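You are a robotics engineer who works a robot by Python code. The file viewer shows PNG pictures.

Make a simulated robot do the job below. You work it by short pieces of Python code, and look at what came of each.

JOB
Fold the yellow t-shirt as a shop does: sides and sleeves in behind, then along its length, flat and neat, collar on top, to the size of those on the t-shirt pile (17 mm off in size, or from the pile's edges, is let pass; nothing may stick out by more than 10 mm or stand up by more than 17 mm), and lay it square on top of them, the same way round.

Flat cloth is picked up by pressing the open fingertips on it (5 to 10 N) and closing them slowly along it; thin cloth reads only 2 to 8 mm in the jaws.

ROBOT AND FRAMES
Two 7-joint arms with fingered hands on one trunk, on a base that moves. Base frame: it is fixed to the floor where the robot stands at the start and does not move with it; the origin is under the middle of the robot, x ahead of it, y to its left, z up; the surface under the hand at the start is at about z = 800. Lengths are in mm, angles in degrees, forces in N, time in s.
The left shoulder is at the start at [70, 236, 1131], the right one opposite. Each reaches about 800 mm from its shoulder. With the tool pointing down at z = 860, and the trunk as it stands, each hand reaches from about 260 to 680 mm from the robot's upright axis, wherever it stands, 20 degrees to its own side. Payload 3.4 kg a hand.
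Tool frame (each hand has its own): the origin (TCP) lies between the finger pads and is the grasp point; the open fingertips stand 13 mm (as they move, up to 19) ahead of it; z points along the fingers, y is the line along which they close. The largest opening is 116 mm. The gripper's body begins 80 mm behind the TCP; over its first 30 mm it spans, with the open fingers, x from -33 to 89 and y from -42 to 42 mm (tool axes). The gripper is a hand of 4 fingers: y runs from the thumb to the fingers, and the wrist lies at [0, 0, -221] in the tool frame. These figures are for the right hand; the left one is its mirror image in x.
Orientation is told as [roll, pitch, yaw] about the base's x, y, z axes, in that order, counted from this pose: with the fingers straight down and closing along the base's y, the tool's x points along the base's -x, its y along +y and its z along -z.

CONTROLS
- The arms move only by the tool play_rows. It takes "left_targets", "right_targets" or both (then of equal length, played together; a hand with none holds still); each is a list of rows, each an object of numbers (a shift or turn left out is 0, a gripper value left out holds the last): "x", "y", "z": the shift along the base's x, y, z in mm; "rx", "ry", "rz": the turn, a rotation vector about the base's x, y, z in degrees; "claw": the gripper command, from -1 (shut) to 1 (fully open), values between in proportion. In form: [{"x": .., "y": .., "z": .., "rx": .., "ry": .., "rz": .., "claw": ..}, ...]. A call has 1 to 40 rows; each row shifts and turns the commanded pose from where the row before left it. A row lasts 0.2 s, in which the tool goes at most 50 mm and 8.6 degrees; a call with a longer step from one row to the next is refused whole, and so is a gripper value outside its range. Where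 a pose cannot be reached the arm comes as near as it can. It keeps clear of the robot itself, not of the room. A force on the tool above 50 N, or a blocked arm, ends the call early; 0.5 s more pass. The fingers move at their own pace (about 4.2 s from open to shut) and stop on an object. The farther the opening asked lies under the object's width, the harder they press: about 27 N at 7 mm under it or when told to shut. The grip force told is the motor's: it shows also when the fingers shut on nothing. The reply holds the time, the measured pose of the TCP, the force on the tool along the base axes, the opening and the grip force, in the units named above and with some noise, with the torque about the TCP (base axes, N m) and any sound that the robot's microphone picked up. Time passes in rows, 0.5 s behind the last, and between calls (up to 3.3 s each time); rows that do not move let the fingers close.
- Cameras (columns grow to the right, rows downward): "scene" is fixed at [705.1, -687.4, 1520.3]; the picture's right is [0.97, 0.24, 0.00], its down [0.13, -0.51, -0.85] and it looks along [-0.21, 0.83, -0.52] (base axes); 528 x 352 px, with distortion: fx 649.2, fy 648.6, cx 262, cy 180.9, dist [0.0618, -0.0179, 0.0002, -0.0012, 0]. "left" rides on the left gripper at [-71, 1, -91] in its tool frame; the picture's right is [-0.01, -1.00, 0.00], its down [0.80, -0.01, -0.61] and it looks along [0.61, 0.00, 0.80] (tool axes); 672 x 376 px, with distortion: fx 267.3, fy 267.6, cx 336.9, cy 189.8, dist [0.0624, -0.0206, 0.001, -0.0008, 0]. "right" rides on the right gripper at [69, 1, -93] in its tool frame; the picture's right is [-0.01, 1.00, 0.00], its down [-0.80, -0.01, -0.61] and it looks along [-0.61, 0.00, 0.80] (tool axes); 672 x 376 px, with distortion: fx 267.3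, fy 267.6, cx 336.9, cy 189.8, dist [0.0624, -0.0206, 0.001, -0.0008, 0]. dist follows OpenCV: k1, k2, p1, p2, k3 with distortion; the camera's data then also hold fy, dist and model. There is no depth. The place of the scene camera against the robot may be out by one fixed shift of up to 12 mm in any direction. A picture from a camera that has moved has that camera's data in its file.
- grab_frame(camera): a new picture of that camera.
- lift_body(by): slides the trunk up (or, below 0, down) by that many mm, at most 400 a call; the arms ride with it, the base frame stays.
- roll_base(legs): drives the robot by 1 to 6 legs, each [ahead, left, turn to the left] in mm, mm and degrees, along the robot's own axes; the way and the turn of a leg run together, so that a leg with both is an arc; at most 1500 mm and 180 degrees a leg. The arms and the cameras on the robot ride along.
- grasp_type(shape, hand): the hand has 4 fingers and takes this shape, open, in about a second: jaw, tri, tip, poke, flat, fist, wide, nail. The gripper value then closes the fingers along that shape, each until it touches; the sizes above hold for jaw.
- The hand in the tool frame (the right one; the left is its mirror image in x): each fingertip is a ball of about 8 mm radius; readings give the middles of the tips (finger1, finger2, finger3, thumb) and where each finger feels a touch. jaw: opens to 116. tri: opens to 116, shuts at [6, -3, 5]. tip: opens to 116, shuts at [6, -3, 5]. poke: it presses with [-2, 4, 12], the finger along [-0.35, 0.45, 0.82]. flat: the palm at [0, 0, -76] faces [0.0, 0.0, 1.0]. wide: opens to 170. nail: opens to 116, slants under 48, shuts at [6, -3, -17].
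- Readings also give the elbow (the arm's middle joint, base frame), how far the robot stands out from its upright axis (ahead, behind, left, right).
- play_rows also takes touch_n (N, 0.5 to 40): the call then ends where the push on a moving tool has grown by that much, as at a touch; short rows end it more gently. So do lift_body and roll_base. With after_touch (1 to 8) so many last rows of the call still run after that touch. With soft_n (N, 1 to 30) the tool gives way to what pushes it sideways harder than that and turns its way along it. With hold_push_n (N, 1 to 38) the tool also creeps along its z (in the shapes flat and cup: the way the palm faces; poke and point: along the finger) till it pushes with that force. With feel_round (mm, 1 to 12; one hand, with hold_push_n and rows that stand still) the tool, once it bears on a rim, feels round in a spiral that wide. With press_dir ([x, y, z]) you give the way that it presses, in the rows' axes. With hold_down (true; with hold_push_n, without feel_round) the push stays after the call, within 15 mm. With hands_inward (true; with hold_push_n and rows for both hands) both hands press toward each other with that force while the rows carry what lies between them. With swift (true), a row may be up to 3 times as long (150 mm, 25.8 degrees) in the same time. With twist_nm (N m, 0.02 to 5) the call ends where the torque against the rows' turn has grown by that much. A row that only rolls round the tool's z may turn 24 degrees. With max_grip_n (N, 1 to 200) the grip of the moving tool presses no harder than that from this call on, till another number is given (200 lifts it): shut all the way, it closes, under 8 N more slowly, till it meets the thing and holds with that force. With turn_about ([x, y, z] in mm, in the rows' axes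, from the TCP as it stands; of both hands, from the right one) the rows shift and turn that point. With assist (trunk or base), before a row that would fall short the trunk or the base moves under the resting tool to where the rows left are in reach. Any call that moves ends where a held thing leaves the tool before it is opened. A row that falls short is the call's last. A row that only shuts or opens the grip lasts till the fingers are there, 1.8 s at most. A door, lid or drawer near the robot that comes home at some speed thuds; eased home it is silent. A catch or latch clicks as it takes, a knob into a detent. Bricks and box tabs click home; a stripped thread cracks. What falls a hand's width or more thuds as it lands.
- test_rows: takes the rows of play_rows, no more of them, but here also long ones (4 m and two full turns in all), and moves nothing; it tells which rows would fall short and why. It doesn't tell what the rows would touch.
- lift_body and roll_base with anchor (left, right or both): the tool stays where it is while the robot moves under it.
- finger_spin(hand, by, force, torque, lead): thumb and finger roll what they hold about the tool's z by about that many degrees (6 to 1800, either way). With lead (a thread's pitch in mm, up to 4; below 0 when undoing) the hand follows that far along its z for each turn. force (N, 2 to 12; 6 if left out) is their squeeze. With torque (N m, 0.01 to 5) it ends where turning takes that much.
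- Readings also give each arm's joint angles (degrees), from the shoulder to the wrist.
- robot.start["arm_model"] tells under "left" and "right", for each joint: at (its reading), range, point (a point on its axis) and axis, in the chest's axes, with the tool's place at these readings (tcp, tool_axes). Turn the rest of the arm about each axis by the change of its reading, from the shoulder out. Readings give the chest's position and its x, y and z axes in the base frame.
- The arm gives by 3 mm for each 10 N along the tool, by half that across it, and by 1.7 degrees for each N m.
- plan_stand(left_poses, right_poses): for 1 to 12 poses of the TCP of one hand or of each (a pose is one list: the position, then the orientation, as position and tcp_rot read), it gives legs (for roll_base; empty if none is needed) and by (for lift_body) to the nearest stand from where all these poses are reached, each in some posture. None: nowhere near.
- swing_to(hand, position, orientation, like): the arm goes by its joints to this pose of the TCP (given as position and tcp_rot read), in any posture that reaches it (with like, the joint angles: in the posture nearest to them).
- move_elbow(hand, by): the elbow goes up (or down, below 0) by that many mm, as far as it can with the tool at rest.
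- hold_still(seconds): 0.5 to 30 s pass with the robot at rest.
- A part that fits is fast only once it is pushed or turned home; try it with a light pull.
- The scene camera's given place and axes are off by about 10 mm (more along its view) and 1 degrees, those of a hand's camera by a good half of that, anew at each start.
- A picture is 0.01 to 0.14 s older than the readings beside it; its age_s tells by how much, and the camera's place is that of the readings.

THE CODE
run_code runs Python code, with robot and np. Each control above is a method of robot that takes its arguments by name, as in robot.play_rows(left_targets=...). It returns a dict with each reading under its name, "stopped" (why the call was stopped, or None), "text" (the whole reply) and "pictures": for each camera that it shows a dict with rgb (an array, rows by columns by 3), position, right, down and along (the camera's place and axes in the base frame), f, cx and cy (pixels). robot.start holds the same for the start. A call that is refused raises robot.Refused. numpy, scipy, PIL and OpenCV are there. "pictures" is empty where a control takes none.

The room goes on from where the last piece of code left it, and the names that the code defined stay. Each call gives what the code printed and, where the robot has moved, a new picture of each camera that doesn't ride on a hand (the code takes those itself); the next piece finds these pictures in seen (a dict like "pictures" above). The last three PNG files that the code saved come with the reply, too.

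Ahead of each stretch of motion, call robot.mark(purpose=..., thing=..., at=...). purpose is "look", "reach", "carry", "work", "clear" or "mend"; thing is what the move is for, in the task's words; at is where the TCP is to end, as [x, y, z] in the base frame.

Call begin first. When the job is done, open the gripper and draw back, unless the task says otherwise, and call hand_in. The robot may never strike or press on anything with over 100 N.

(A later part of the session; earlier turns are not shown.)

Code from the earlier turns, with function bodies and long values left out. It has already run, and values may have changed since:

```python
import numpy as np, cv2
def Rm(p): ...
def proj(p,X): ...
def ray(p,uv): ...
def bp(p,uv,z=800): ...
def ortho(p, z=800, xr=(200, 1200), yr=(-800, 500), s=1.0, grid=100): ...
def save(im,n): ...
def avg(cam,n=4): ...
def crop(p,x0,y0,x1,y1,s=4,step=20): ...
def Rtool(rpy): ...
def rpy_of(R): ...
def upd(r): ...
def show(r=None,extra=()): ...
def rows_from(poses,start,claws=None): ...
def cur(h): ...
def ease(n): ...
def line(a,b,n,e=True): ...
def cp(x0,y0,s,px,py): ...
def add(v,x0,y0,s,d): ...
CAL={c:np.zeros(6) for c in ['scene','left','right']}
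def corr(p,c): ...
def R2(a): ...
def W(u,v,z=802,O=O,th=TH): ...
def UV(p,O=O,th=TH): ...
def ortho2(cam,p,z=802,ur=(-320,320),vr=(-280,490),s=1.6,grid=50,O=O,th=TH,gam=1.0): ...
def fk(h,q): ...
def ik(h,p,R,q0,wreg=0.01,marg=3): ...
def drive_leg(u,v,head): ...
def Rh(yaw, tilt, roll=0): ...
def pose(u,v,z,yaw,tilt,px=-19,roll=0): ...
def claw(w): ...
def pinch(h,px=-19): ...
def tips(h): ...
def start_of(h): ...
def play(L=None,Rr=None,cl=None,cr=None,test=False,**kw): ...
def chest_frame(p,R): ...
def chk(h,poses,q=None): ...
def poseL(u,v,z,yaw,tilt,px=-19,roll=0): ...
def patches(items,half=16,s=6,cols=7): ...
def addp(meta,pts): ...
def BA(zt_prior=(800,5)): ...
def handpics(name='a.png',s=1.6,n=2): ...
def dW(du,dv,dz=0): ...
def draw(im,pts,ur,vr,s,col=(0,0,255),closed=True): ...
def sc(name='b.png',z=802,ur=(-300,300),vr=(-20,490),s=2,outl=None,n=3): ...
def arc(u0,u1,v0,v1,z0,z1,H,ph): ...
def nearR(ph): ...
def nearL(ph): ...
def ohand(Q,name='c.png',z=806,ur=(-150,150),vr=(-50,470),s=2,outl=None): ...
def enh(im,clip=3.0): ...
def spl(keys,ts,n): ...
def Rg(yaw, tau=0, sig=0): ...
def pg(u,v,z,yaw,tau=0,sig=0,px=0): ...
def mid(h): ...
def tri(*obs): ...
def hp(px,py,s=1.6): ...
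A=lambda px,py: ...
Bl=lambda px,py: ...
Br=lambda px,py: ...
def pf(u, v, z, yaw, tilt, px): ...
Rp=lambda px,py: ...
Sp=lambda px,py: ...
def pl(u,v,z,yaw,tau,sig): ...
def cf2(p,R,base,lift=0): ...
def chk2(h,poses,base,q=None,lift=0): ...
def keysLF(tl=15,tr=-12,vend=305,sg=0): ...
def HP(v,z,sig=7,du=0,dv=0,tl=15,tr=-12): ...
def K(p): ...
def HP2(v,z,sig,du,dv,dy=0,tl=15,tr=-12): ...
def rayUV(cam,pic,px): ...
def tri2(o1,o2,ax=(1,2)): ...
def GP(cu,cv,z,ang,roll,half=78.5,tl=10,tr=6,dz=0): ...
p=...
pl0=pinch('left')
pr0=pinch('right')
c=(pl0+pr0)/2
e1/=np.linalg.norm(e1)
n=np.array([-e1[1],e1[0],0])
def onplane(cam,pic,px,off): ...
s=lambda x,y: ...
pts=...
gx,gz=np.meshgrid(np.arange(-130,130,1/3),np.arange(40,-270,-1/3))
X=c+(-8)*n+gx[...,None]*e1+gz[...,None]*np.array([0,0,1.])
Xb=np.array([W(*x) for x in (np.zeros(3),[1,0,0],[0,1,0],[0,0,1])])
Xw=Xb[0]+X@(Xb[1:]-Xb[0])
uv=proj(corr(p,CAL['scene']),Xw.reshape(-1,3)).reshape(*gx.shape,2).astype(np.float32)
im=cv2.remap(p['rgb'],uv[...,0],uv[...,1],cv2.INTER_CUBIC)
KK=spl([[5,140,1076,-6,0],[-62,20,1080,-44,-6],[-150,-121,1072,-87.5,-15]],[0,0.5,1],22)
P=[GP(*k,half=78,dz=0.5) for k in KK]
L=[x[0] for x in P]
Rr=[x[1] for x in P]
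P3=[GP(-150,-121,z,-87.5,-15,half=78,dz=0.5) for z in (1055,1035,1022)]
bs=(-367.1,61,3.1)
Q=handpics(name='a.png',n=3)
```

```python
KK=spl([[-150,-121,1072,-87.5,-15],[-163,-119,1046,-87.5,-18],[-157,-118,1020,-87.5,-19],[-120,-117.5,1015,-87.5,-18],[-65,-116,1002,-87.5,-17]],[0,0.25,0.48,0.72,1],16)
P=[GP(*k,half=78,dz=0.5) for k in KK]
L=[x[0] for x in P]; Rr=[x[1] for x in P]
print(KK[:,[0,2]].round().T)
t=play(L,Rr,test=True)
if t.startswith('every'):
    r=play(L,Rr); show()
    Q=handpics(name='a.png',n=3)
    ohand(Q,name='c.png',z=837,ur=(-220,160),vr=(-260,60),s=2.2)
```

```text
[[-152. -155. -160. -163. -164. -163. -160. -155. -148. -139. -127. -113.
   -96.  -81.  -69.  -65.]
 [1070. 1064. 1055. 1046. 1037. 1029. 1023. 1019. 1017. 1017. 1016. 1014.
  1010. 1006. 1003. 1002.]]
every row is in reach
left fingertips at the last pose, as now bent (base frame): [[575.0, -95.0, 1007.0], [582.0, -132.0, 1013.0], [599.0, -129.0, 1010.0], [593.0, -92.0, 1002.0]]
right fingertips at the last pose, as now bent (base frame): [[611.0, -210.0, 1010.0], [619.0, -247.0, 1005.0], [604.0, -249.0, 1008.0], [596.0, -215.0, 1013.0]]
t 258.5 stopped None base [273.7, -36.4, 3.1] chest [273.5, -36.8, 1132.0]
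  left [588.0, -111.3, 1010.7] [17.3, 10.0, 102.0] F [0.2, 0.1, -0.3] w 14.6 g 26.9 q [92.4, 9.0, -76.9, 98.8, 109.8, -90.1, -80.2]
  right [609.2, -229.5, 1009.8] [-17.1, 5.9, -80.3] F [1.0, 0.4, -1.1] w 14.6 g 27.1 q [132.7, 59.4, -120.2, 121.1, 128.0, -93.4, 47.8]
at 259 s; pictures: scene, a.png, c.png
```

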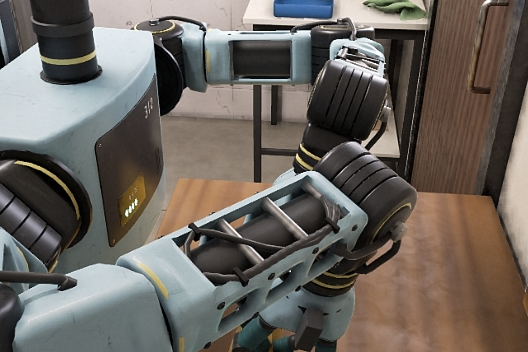

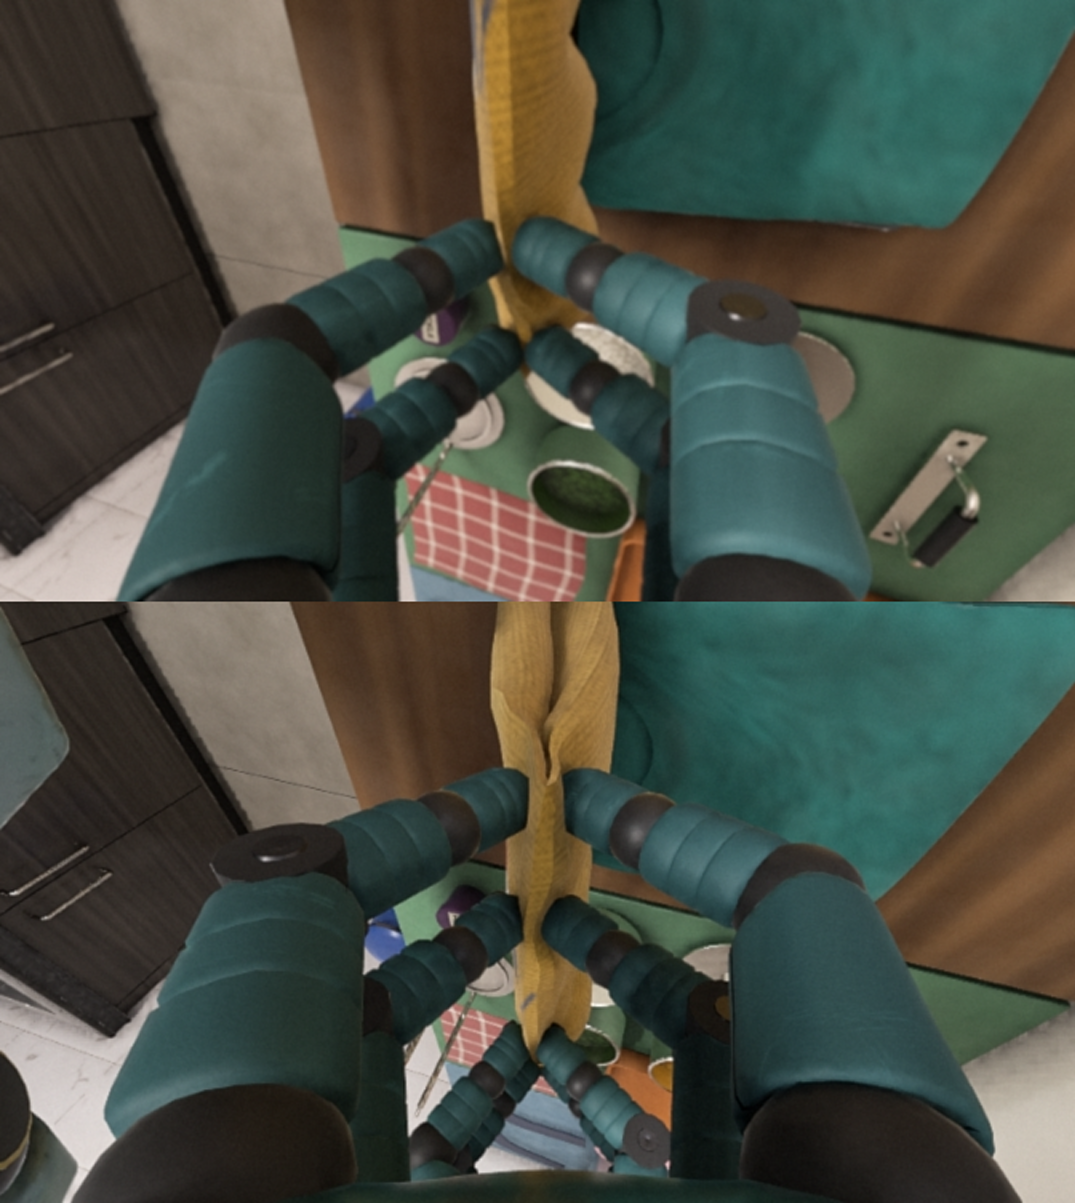

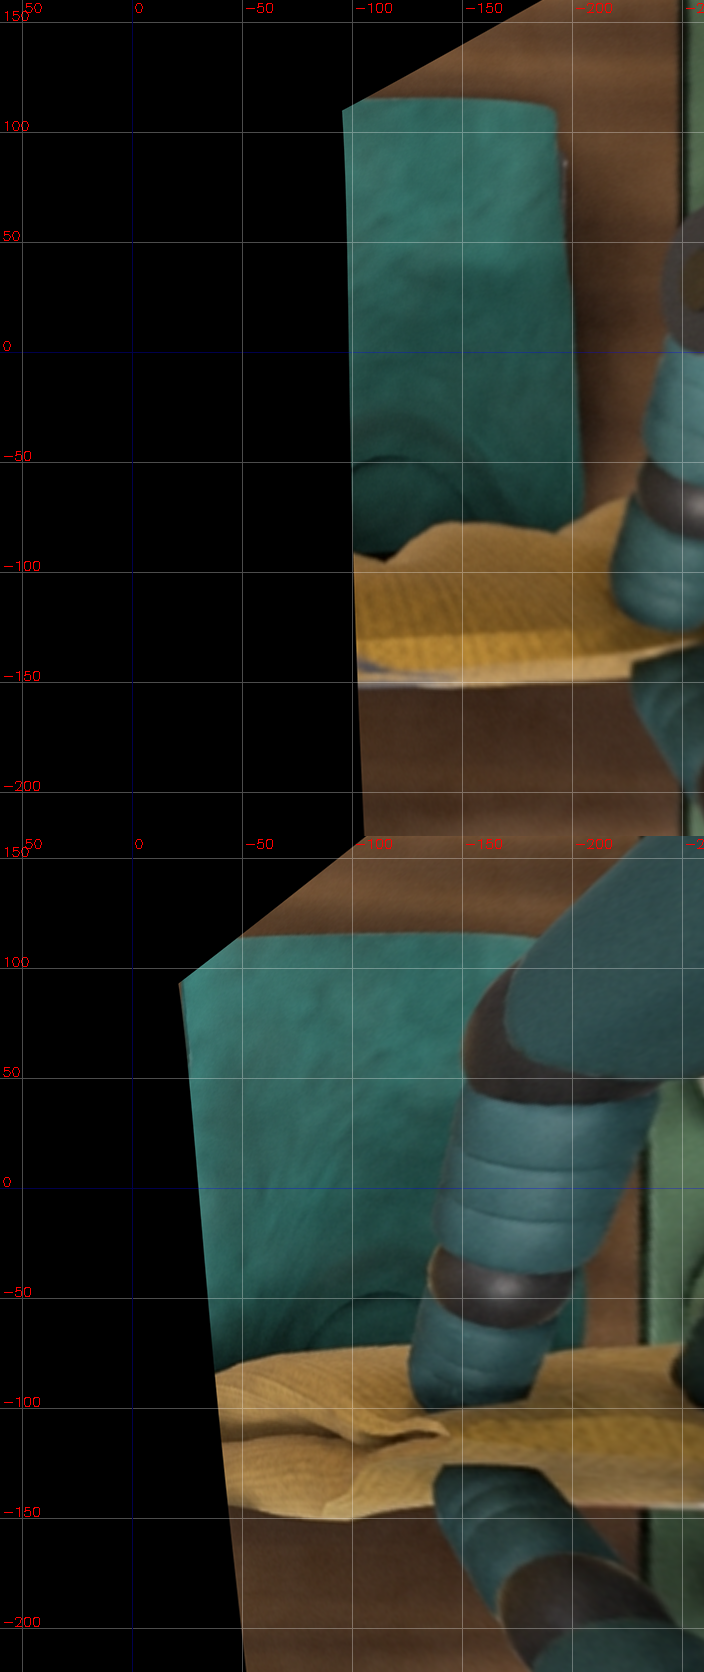

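```python
KK=spl([[-65,-116,1002,-87.5,-17],[0,-113.5,964,-87.5,-21],[50,-111.3,917,-87.5,-25],[88,-109.7,874,-87.5,-27]],[0,0.37,0.7,1],13)
P=[GP(*k,half=78,dz=0.5) for k in KK]
L=[x[0] for x in P]; Rr=[x[1] for x in P]
t=play(L,Rr,test=True)
if t.startswith('every'):
    r=play(L,Rr); show()
    Q=handpics(name='a.png',n=3)
    ohand(Q,name='c.png',z=850,ur=(-160,160),vr=(-260,40),s=2.4)
```

```text
every row is in reach
left fingertips at the last pose, as now bent (base frame): [[727.0, -67.0, 881.0], [734.0, -104.0, 887.0], [751.0, -102.0, 880.0], [744.0, -65.0, 872.0]]
right fingertips at the last pose, as now bent (base frame): [[763.0, -183.0, 881.0], [770.0, -220.0, 875.0], [756.0, -222.0, 881.0], [748.0, -187.0, 886.0]]
t 261.6 stopped None base [273.7, -36.4, 3.1] chest [274.4, -36.4, 1132.7]
  left [739.7, -83.7, 882.0] [27.1, 9.9, 102.7] F [0.2, 0.6, -1.4] w 14.5 g 27.3 q [79.8, -3.6, -81.8, 46.5, 104.5, -95.2, -122.3]
  right [761.0, -201.5, 881.5] [-27.1, 5.8, -81.0] F [1.5, 0.7, -1.6] w 14.5 g 27.3 q [102.0, 26.5, -122.2, 66.6, 128.2, -92.6, 23.5]
at 262 s; pictures: scene, a.png, c.png
```

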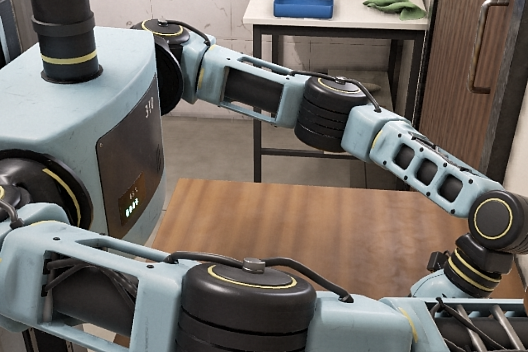

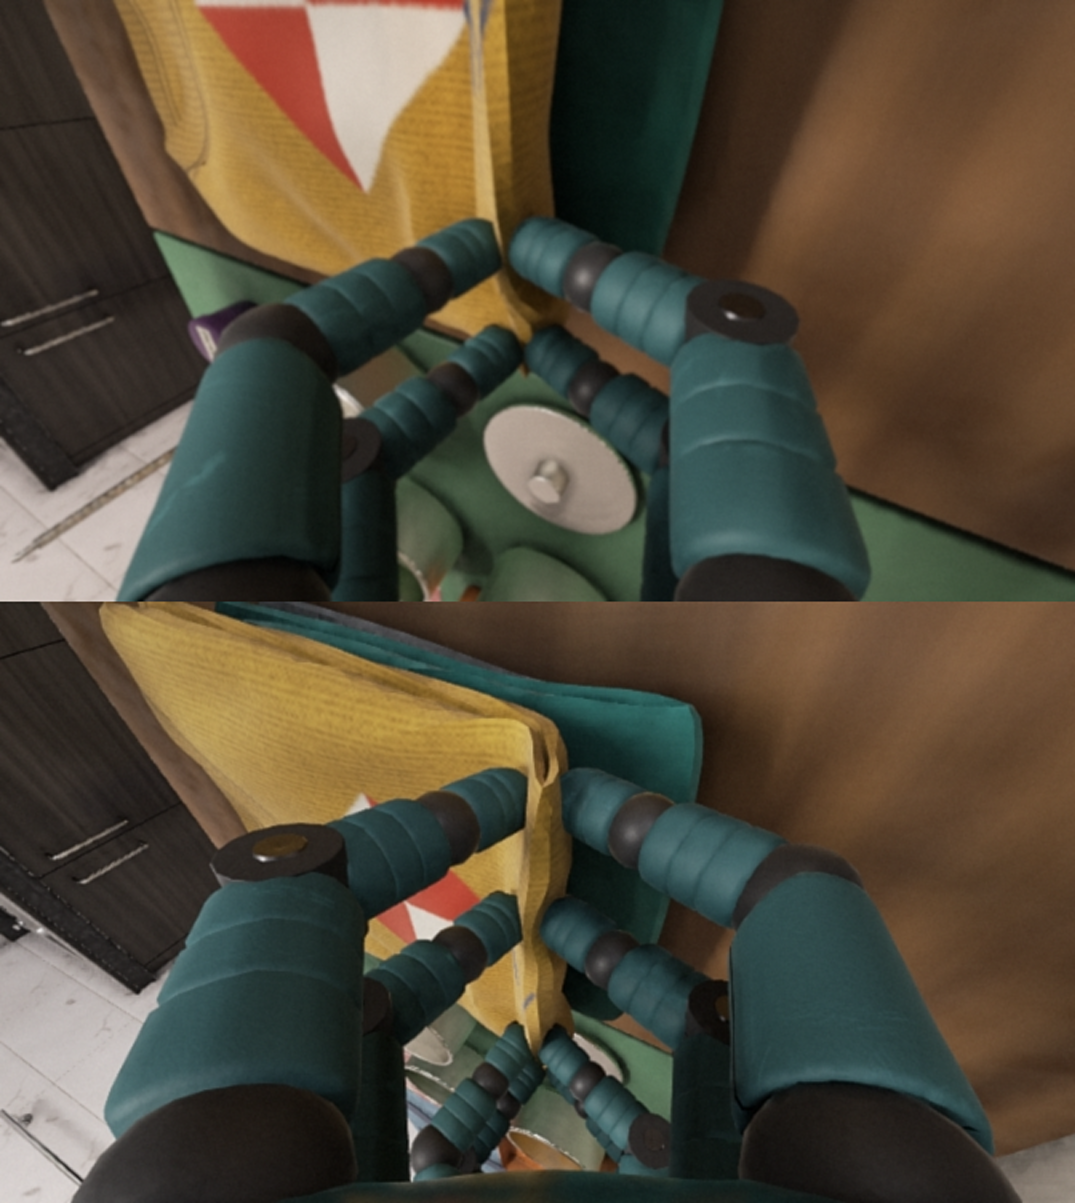

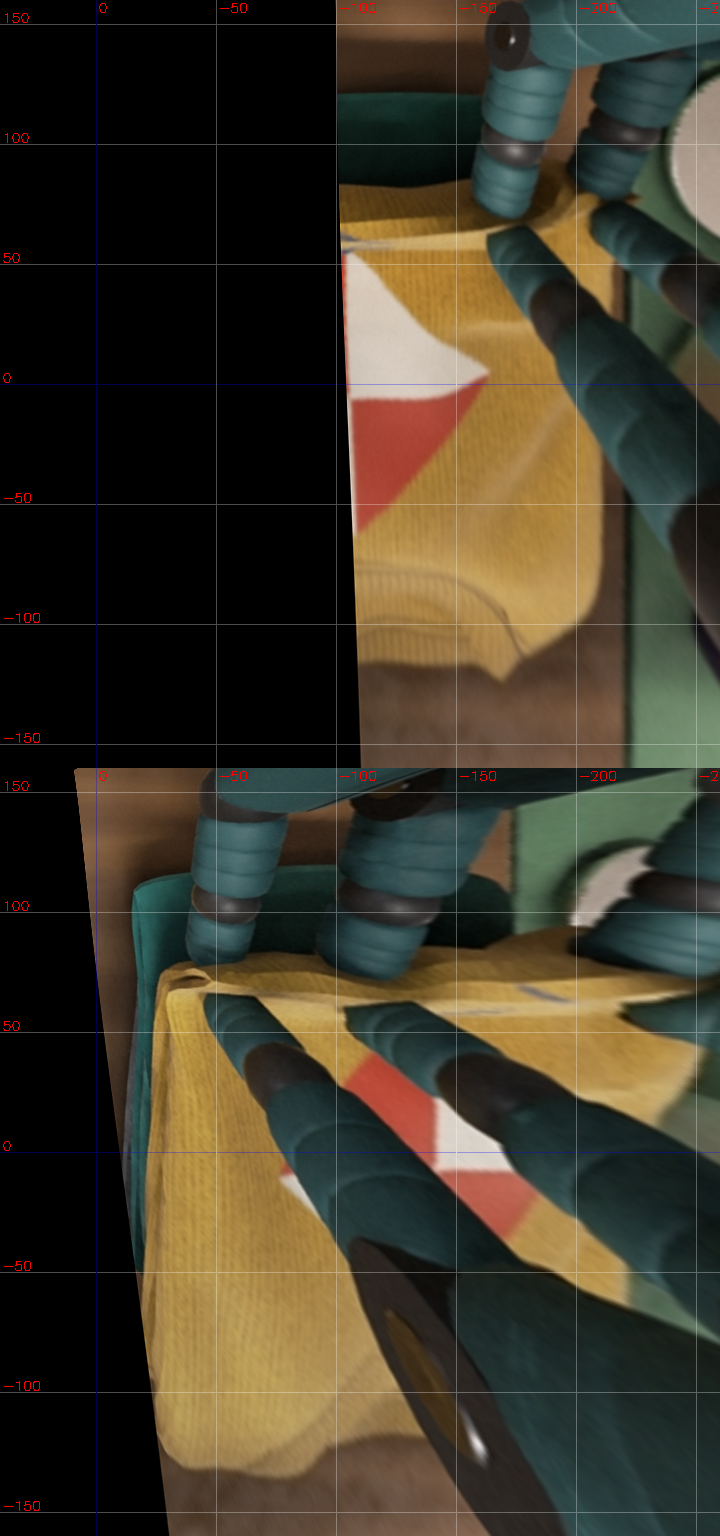

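```python
save(np.vstack([crop(Q['right'],60,0,260,130,5,20),crop(Q['left'],190,100,390,230,5,20)]),'b.png')
print('logo centre',tri(('right',Q['right'],hp(313,8)),('left',Q['left'],hp(411,904))))
for nm,o in (('tipR',('right',Q['right'],hp(166,152))),('shL',('left',Q['left'],hp(102,610))),('logoR',('right',Q['right'],hp(367,193))),('logoL',('left',Q['left'],hp(362,795))),('teal far left',('left',Q['left'],hp(697,708)))):
    a,d=rayUV(*o); print(nm,[ (a+d*(z-a[2])/d[2]).round(0).tolist() for z in (830,837,845,852,860,868)])
print(pinch('left'),pinch('right'))
```

```text
logo centre ([22.5, -106.2, 871.7], [0.1, 0.1])
tipR [[-168.0, -180.0, 830.0], [-152.0, -177.0, 837.0], [-135.0, -172.0, 845.0], [-119.0, -169.0, 852.0], [-102.0, -164.0, 860.0], [-84.0, -160.0, 868.0]]
shL [[-169.0, -39.0, 830.0], [-153.0, -35.0, 837.0], [-134.0, -31.0, 845.0], [-118.0, -27.0, 852.0], [-99.0, -23.0, 860.0], [-81.0, -19.0, 868.0]]
logoR [[-17.0, -174.0, 830.0], [-9.0, -170.0, 837.0], [0.0, -166.0, 845.0], [8.0, -163.0, 852.0], [17.0, -159.0, 860.0], [26.0, -155.0, 868.0]]
logoL [[-37.0, -97.0, 830.0], [-28.0, -90.0, 837.0], [-18.0, -82.0, 845.0], [-9.0, -75.0, 852.0], [1.0, -67.0, 860.0], [11.0, -59.0, 868.0]]
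teal far left [[108.0, -24.0, 830.0], [109.0, -21.0, 837.0], [110.0, -18.0, 845.0], [111.0, -15.0, 852.0], [112.0, -12.0, 860.0], [112.0, -9.0, 868.0]]
[ 84.21358785 -32.24407769 874.34856241] [  90.96932105 -188.04516771  875.15165262]
at 262 s; pictures: b.png
```

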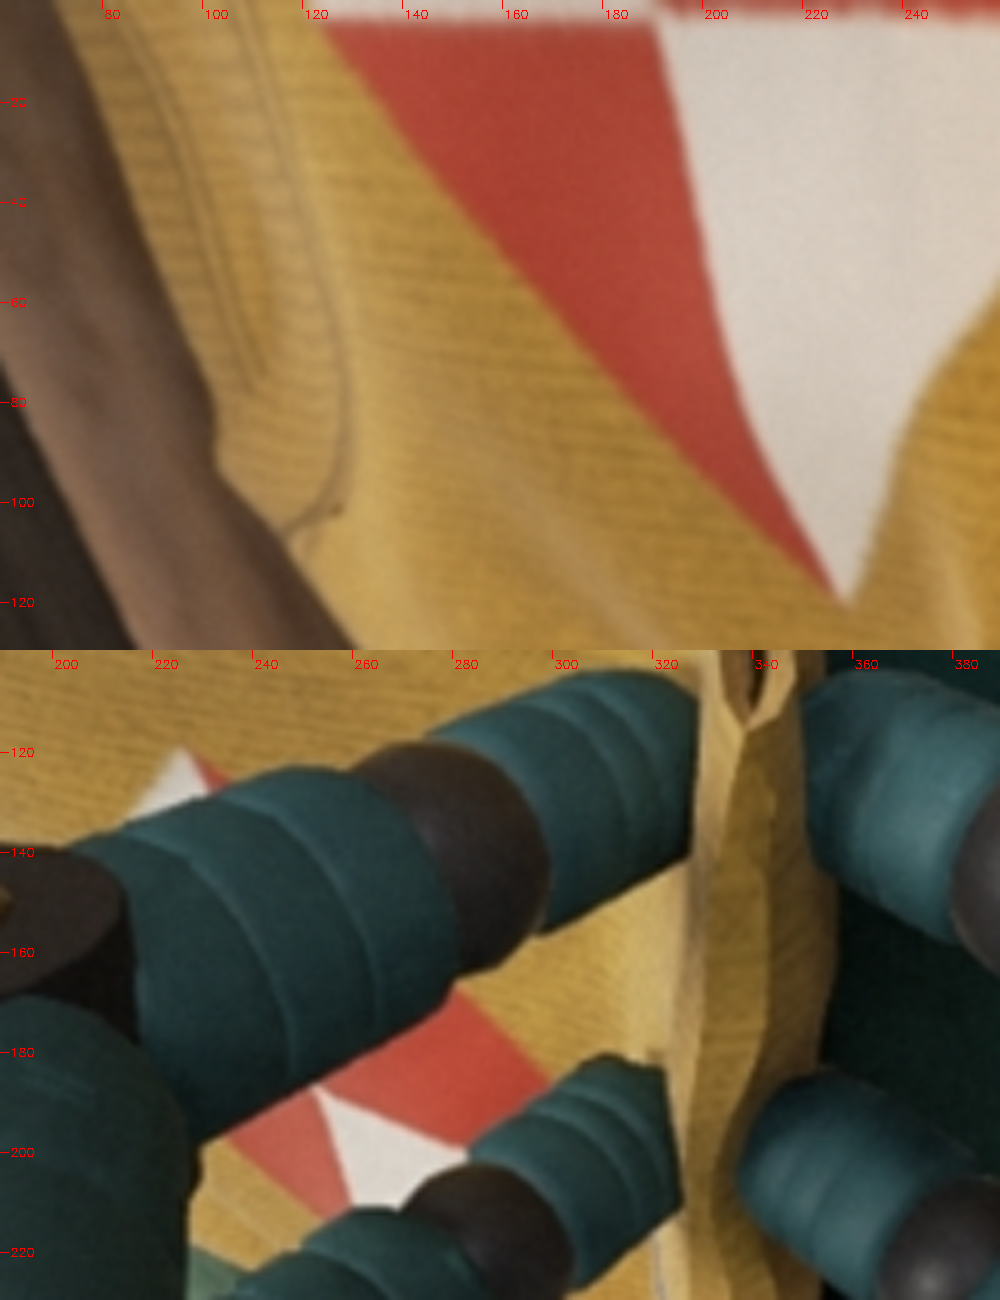

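```python
a,b=GP(104,-107.5,855,-87.5,-27,half=78,dz=0.5)
L=line(start_of('left'),a,5); Rr=line(start_of('right'),b,5)
t=play(L,Rr,test=True)
if t.startswith('every'):
    r=play(L,Rr); show(); print(tips('left').round(0)); print(tips('right').round(0))
    Q=handpics(name='a.png',n=3)
    ohand(Q,name='c.png',z=852,ur=(-160,160),vr=(-260,40),s=2.4)
```

```text
every row is in reach
left fingertips at the last pose, as now bent (base frame): [[743.0, -63.0, 862.0], [750.0, -100.0, 868.0], [765.0, -97.0, 862.0], [760.0, -60.0, 854.0]]
right fingertips at the last pose, as now bent (base frame): [[777.0, -178.0, 862.0], [785.0, -215.0, 856.0], [771.0, -218.0, 863.0], [764.0, -183.0, 867.0]]
t 263.0 stopped None base [273.7, -36.4, 3.1] chest [273.8, -36.6, 1132.7]
  left [755.7, -79.3, 863.3] [27.2, 9.9, 102.7] F [-0.5, -0.5, 0.3] w 14.5 g 27.0 q [79.0, -8.7, -82.2, 34.2, 103.2, -95.7, -129.7]
  right [776.2, -197.5, 863.3] [-27.1, 5.8, -81.0] F [0.3, -0.5, 0.7] w 14.5 g 26.4 q [97.8, 22.4, -121.6, 58.2, 127.7, -93.3, 20.3]
[[ 94. -29. 862.]
 [ 96. -68. 868.]
 [112. -67. 863.]
 [111. -30. 854.]]
[[ 112. -148.  863.]
 [ 115. -186.  858.]
 [ 101. -187.  864.]
 [  98. -150.  868.]]
at 263 s; pictures: scene, a.png, c.png
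```

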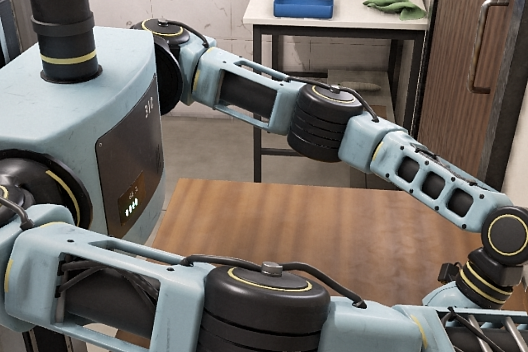

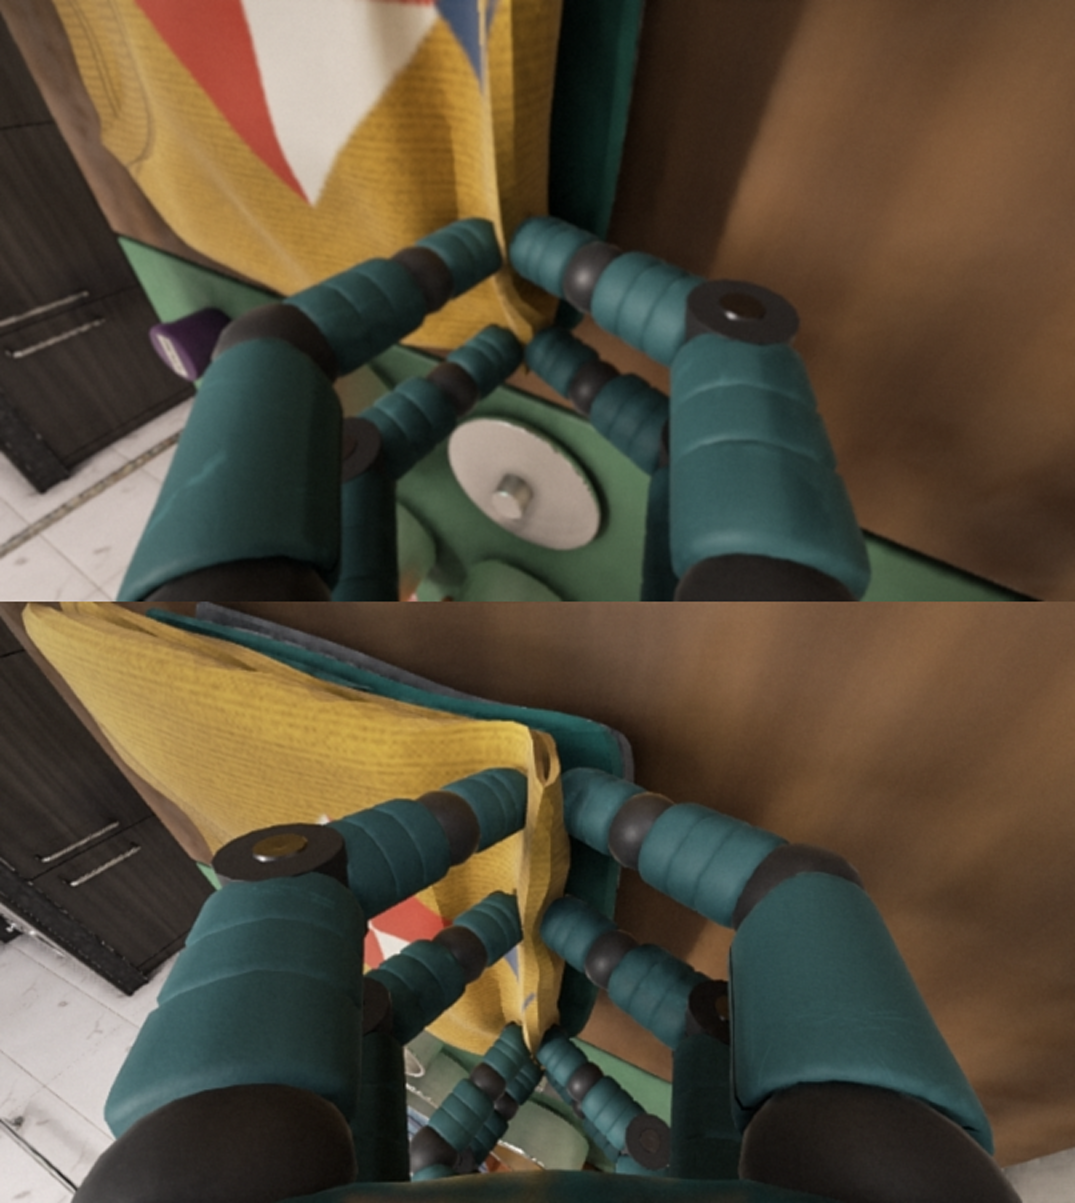

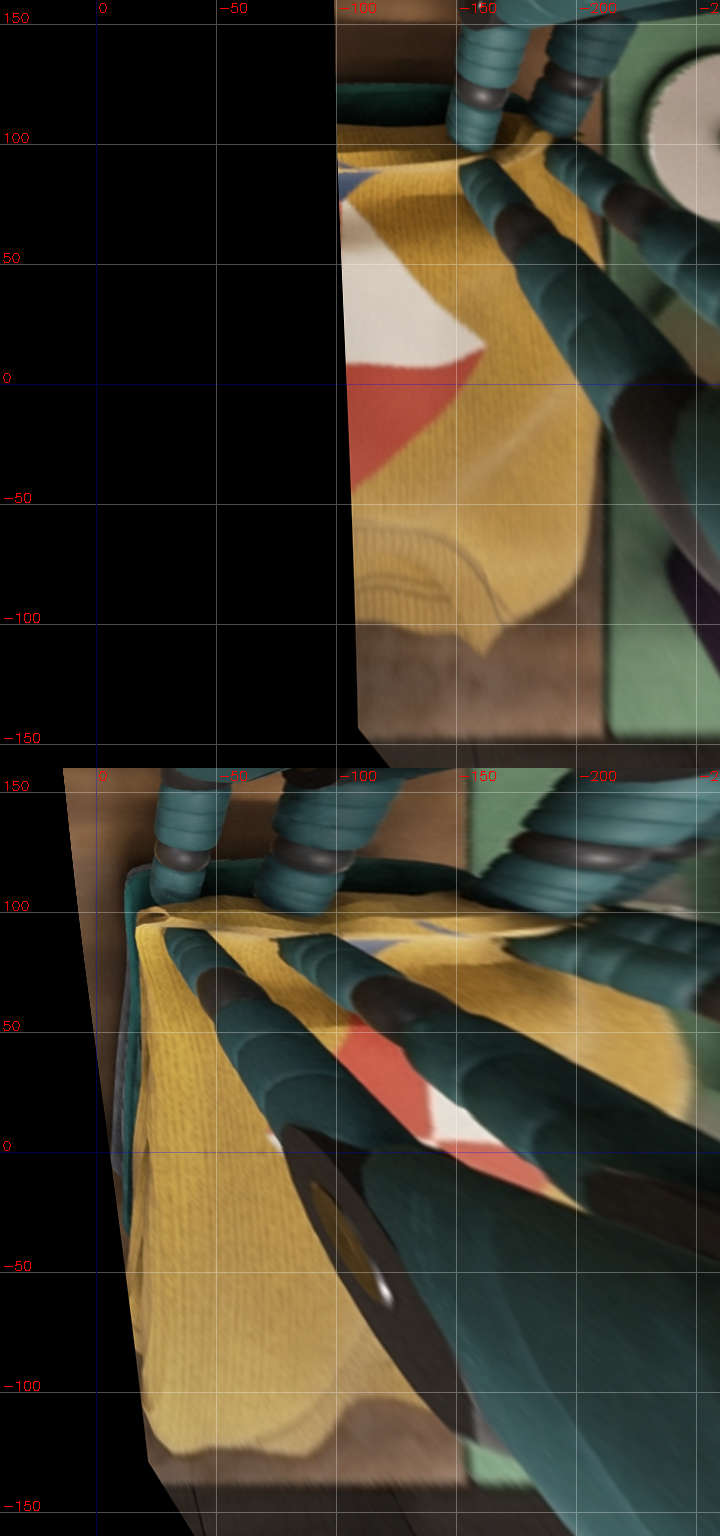

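```python
robot.mark(purpose='clear',thing='folded yellow t-shirt (let go and wipe the fold down)',at=W(70,-31,940).tolist())
ks=[(106,855,-26,12),(109,855,-24,20),(111,855,-22,24),(116,854,-19,24),(122,853,-16,24),(128,853,-13,24),(133,853,-11,24),(135,860,-10,24),(133,880,-8,24),(120,908,-5,24),(98,930,-2,24),(78,940,0,24),(70,942,0,24)]
P=[GP(k[0],-107.5+(k[0]-104)*0.0437,k[1],-87.5,k[2],half=78,dz=0.5) for k in ks]; cl=[claw(k[3]) for k in ks]
L=[x[0] for x in P]; Rr=[x[1] for x in P]
t=play(L,Rr,cl,cl,test=True)
if t.startswith('every'):
    r=play(L,Rr,cl,cl); show()
    Q=handpics(name='a.png',n=3)
    ohand(Q,name='c.png',z=855,ur=(-160,160),vr=(-260,40),s=2.4)
```

```text
every row is in reach
left fingertips at the last pose, as now bent (base frame): [[707.0, -70.0, 945.0], [713.0, -107.0, 951.0], [730.0, -104.0, 952.0], [726.0, -66.0, 946.0]]
right fingertips at the last pose, as now bent (base frame): [[742.0, -185.0, 952.0], [751.0, -222.0, 947.0], [735.0, -225.0, 946.0], [726.0, -189.0, 950.0]]
t 266.3 stopped None base [273.7, -36.4, 3.1] chest [273.9, -36.6, 1132.6]
  left [719.6, -86.0, 950.5] [0.0, 9.9, 100.3] F [0.8, 1.2, 0.1] w 24.1 g 0.1 q [92.4, 9.7, -86.1, 87.0, 92.9, -84.4, -95.3]
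  right [740.8, -204.2, 949.9] [0.2, 6.2, -79.6] F [-0.2, 0.0, -0.2] w 23.5 g 0.1 q [123.2, 48.4, -123.4, 106.4, 113.3, -73.2, 41.0]
at 266 s; pictures: scene, a.png, c.png
```

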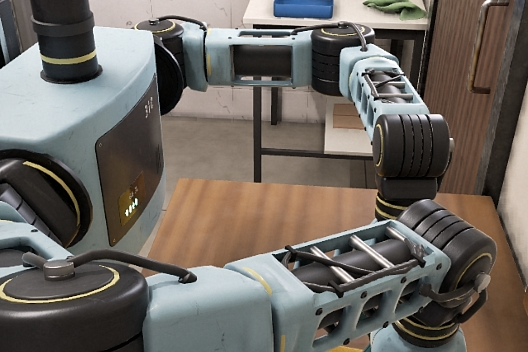

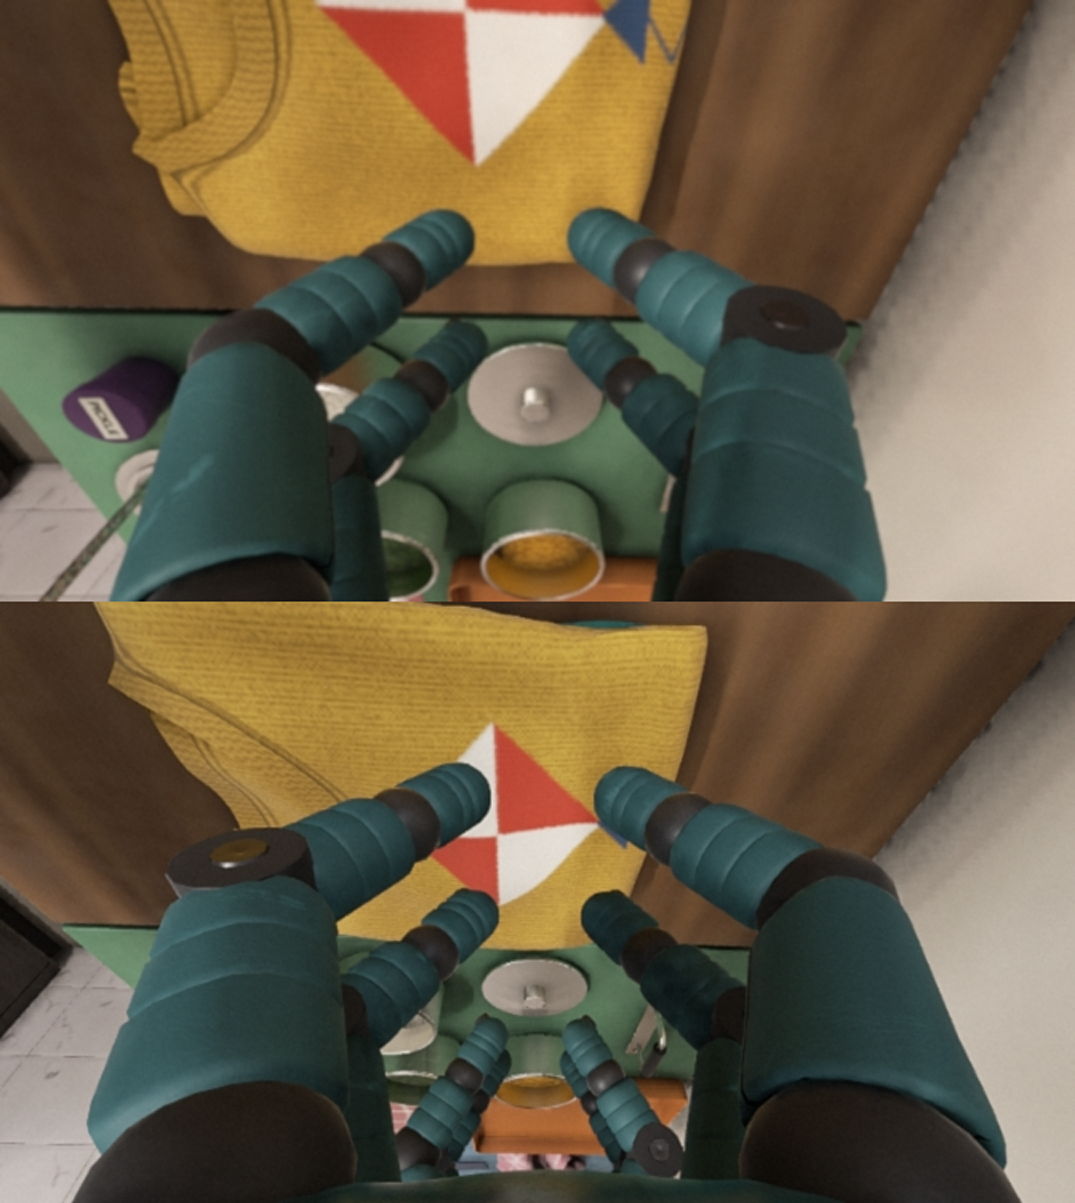

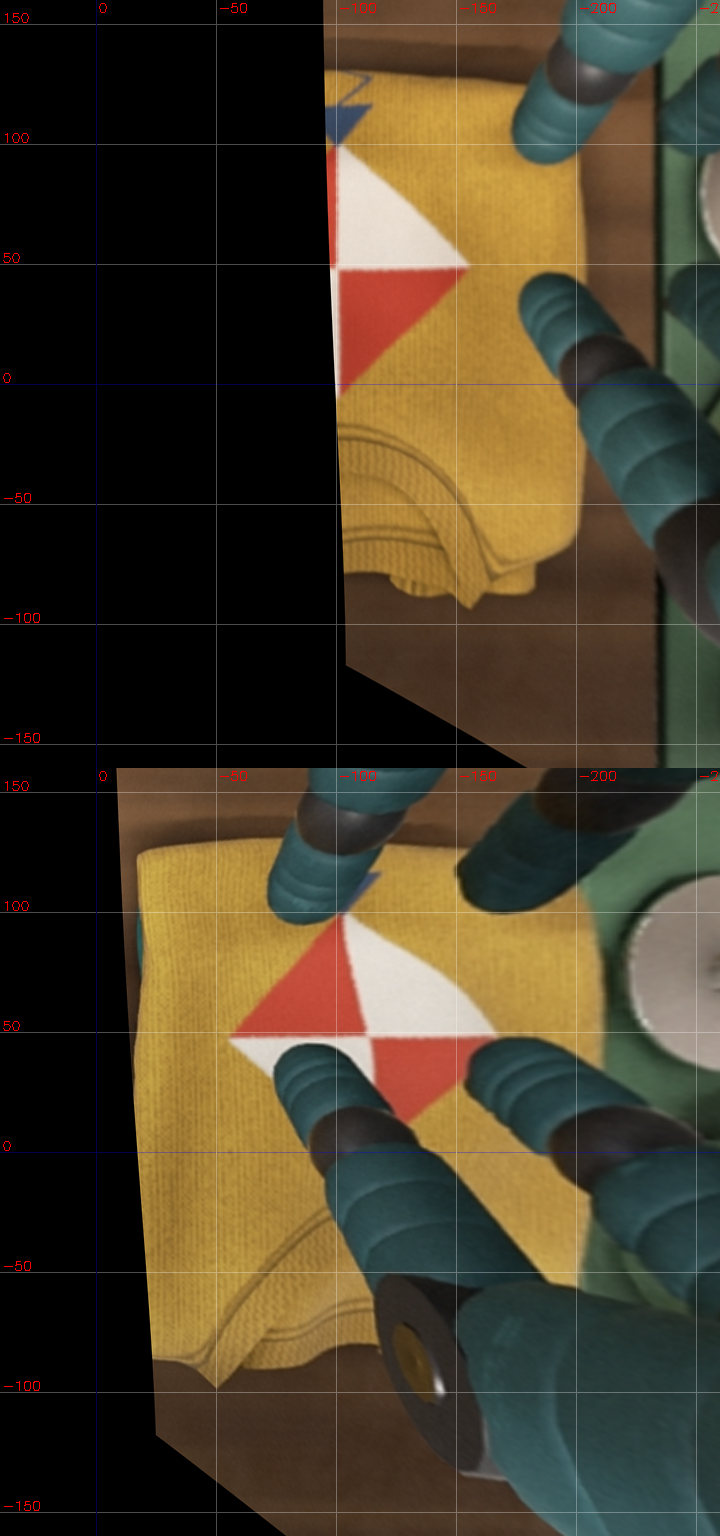

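```python
QA=Q
T2=lambda a,b:tri(('right',Q['right'],hp(*a)),('left',Q['left'],hp(*b)))
print('logo centre',T2((466,12),(498,834)))
print('logo right',T2((476,166),(498,905)))
print('logo far',T2((603,14),(597,822)))
print('blue tri right',T2((642,64),(626,848)))
save(np.vstack([enh(crop(Q['right'],50,0,250,180,5,20),2),enh(crop(Q['left'],40,0,240,160,5,20),2)]),'b.png')
# dense stereo by plane sweep
def sweep(obs,ur=(-125,145),vr=(-225,0),zs=np.arange(830,885,1.0),win=13):
    uu,vv=np.meshgrid(np.arange(ur[1],ur[0],-1.),np.arange(vr[1],vr[0],-1.),indexing='ij')
    Xb=np.array([W(*x) for x in ([0,0,0],[1,0,0],[0,1,0],[0,0,1])]); out=[]
    gs=[(corr(pp,CAL[c]),cv2.cvtColor(pp['rgb'].astype(np.uint8),cv2.COLOR_RGB2GRAY).astype(np.float32),pp['rgb'].astype(np.float32)) for c,pp in obs]
    for z in zs:
        Xw=Xb[0]+np.dstack([uu,vv,np.full_like(uu,z)])@(Xb[1:]-Xb[0]); ims=[];ok=np.ones(uu.shape,bool)
        for q,g,rgb in gs:
            uv=proj(q,Xw.reshape(-1,3)).reshape(*uu.shape,2).astype(np.float32)
            a=cv2.remap(g,uv[...,0],uv[...,1],cv2.INTER_LINEAR); c3=cv2.remap(rgb,uv[...,0],uv[...,1],cv2.INTER_LINEAR)
            ok&=(c3[...,0]>90)&(c3[...,0]>c3[...,2])|(c3[...,2]>c3[...,1]+10); ims.append(a-cv2.GaussianBlur(a,(0,0),4))
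        bl=lambda x:cv2.blur(x*ok,(win,win))
        out.append(np.where(ok,bl(ims[0]*ims[1])/np.sqrt(bl(ims[0]**2)*bl(ims[1]**2)+1e-3),0))
    out=np.array(out); return zs[out.argmax(0)],out.max(0),uu,vv
Z,C,uu,vv=sweep([('right',Q['right']),('left',Q['left'])])
im=cv2.applyColorMap(np.clip((Z-835)*255/45,0,255).astype(np.uint8),cv2.COLORMAP_JET)[...,::-1].copy(); im[C<0.6]=0
save(cv2.resize(im,None,fx=3,fy=3,interpolation=cv2.INTER_NEAREST),'c.png')
```

```text
logo centre ([49.9, -101.3, 869.1], [0.3, 0.3])
logo right ([49.7, -152.6, 867.7], [1.0, 1.0])
logo far ([98.3, -99.9, 857.9], [0.3, 0.3])
blue tri right ([115.5, -115.0, 858.5], [0.2, 0.2])
at 266 s; pictures: b.png, c.png
```

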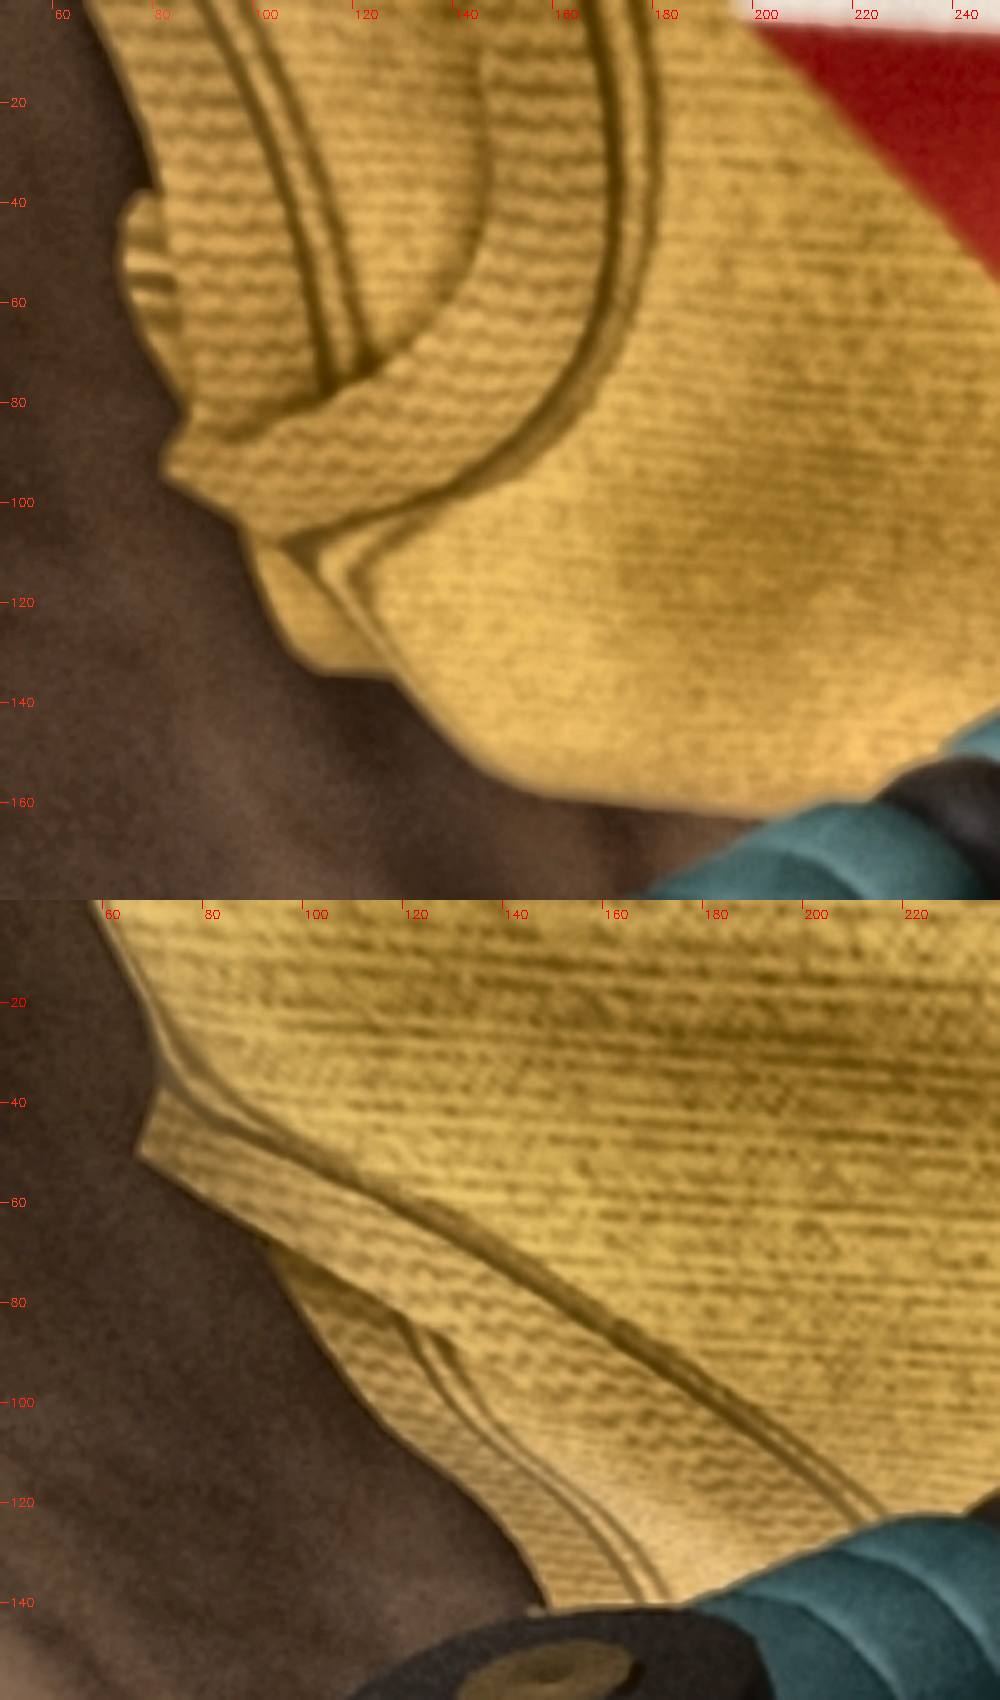

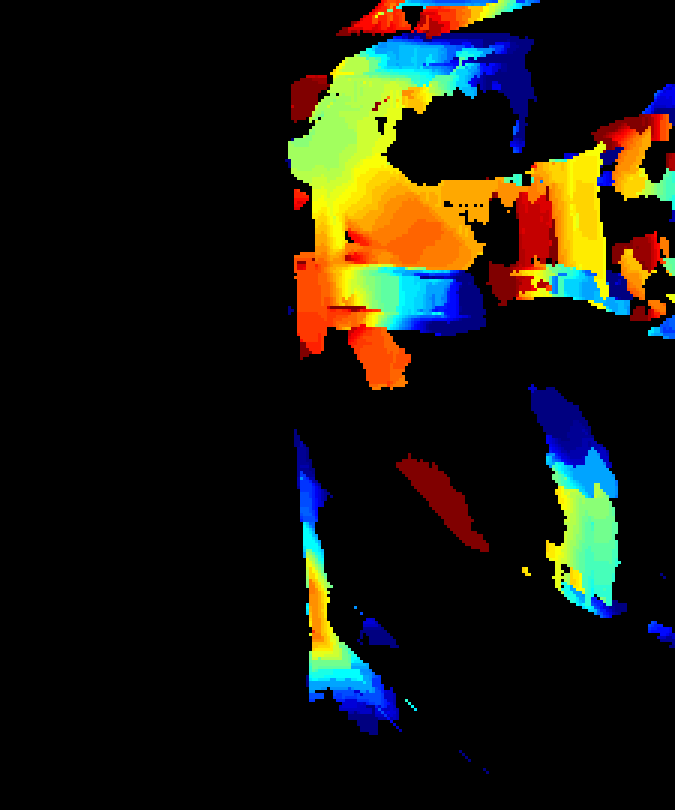

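```python
robot.mark(purpose='reach',thing='folded yellow t-shirt (to pat it flat)',at=W(10,-50,880).tolist())
a,b=GP(5,-112,935,-87.5,0,half=78,dz=0.5)
L=line(start_of('left'),a,5); Rr=line(start_of('right'),b,5); cl=[claw(44)]*5
t=play(L,Rr,cl,cl,test=True)
if t.startswith('every'):
    r=play(L,Rr,cl,cl); show()
    QB=Q=handpics(name='a.png',n=4)
    ohand(Q,name='c.png',z=860,ur=(-160,160),vr=(-260,40),s=2.4)
    ims=[]
    for h in ('left','right'):
        Z,C,uu,vv=sweep([(h,QA[h]),(h,QB[h])],win=15)
        im=cv2.applyColorMap(np.clip((Z-835)*255/45,0,255).astype(np.uint8),cv2.COLORMAP_JET)[...,::-1].copy(); im[C<0.55]=0
        ims.append(cv2.resize(im,None,fx=3,fy=3,interpolation=cv2.INTER_NEAREST))
        print(h); print('    ',list(range(-20,-211,-15)))
        for i in range(15,260,15): print('%4d'%uu[i,0],' '.join('%4d'%(Z[i,j]-837) if C[i,j]>0.55 else '   .' for j in range(20,211,15)))
    save(np.hstack(ims),'b.png')
```

```text
every row is in reach
left fingertips at the last pose, as now bent (base frame): [[632.0, -84.0, 935.0], [639.0, -121.0, 942.0], [678.0, -114.0, 942.0], [673.0, -78.0, 935.0]]
right fingertips at the last pose, as now bent (base frame): [[693.0, -194.0, 940.0], [699.0, -231.0, 936.0], [660.0, -238.0, 936.0], [653.0, -201.0, 940.0]]
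t 267.9 stopped None base [273.7, -36.4, 3.1] chest [273.5, -36.8, 1132.9]
  left [655.0, -97.9, 943.3] [0.0, 9.9, 100.3] F [0.1, 0.3, 0.0] w 43.5 g 0.0 q [92.5, 10.9, -87.1, 100.6, 91.6, -82.9, -82.9]
  right [676.6, -216.5, 942.9] [0.1, 6.2, -79.6] F [-0.5, 0.2, -0.1] w 43.2 g 0.1 q [125.3, 59.7, -123.0, 122.9, 107.5, -74.9, 48.6]
left
     [-20, -35, -50, -65, -80, -95, -110, -125, -140, -155, -170, -185, -200]
 130   -4    .   17   18    .    .    .    .    .    .    1    .    .
 115   17   25   25    .    .    .    .    .    .    1    .    .    .
 100   31   -7   24    .    .    .    .    .   33    .   15   -3    .
  85   31   -7   26   47    .    .    .    .    .    .    .    .    .
  70   22   -7   28   27    .    .   30   33    .    .   -5    .   26
  55   21   33   32    .    .   34   36   36    .    .   47   37   27
  40   36   34   34   35   13   35   40   30   -1    .   47   37   26
  25   36   35   34    .    .    .    .   33    .    .    .    .    .
  10   36   36   35    .    .    .    .    .    .    .    .    .    .
  -5    7   35   36   38    .    .    .    .    .    .   44    .    .
 -20   12   36   36   37   34    .    .    .    .    .   44   34   22
 -35   18   36   36   37    .   34    .    .    .   45   38   32   22
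 -50   22   -7   34    .    .   44   20    .    .    .    .    .    .
 -65   35   -7   31   29    .    .   45    .    .    .    .    .    .
 -80    .   -4   28   27   26    .    .    .    .    .    .    .    .
 -95    .    .   20    .    .    .    .    .    .    .    .    .    .
-110    .    .    .    .    .    .    .    .    .    .    .    .    .
right
     [-20, -35, -50, -65, -80, -95, -110, -125, -140, -155, -170, -185, -200]
 130    .    .    .    .    .    .   18   14    9    7   46    .    .
 115    .    .    .    .    .    .   23   24   24   23   22    .    .
 100    .    .    .    .    .    .   21   23   27   28    .    .    .
  85    .    .    .    .    .    .   23   27   28   28    .   -7    .
  70    .    .    .    .    .    .   31   30   32   30    .    .    .
  55    .    .    .    .    .    .   34   35   33   31    .    .    .
  40    .    .    .    .    .    .   29   35   34   31   13   -1    .
  25    .    .    .    .    .    .    .   33   34   32    .    .    .
  10    .    .    .    .    .    .   32   32   31   30    .   35    .
  -5    .    .    .    .    .    .   30   30   30   27   24   46    .
 -20    .    .    .    .    .    .   28   26   25   24   23   39   27
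 -35    .    .    .    .    .    .   26   22   21   21    .    .   12
 -50    .    .    .    .    .    .   19   18   18   17    .    .    .
 -65    .    .    .    .    .    .   17   15   15   16   18   17    .
 -80    .    .    .    .    .    .   15   15   17   16   17   12    .
 -95    .    .    .    .    .    .    .   -3    .   15    .    3    .
-110    .    .    .    .    .    .    .    .    .    .    .    .    .
at 268 s; pictures: scene, a.png, c.png, b.png
```

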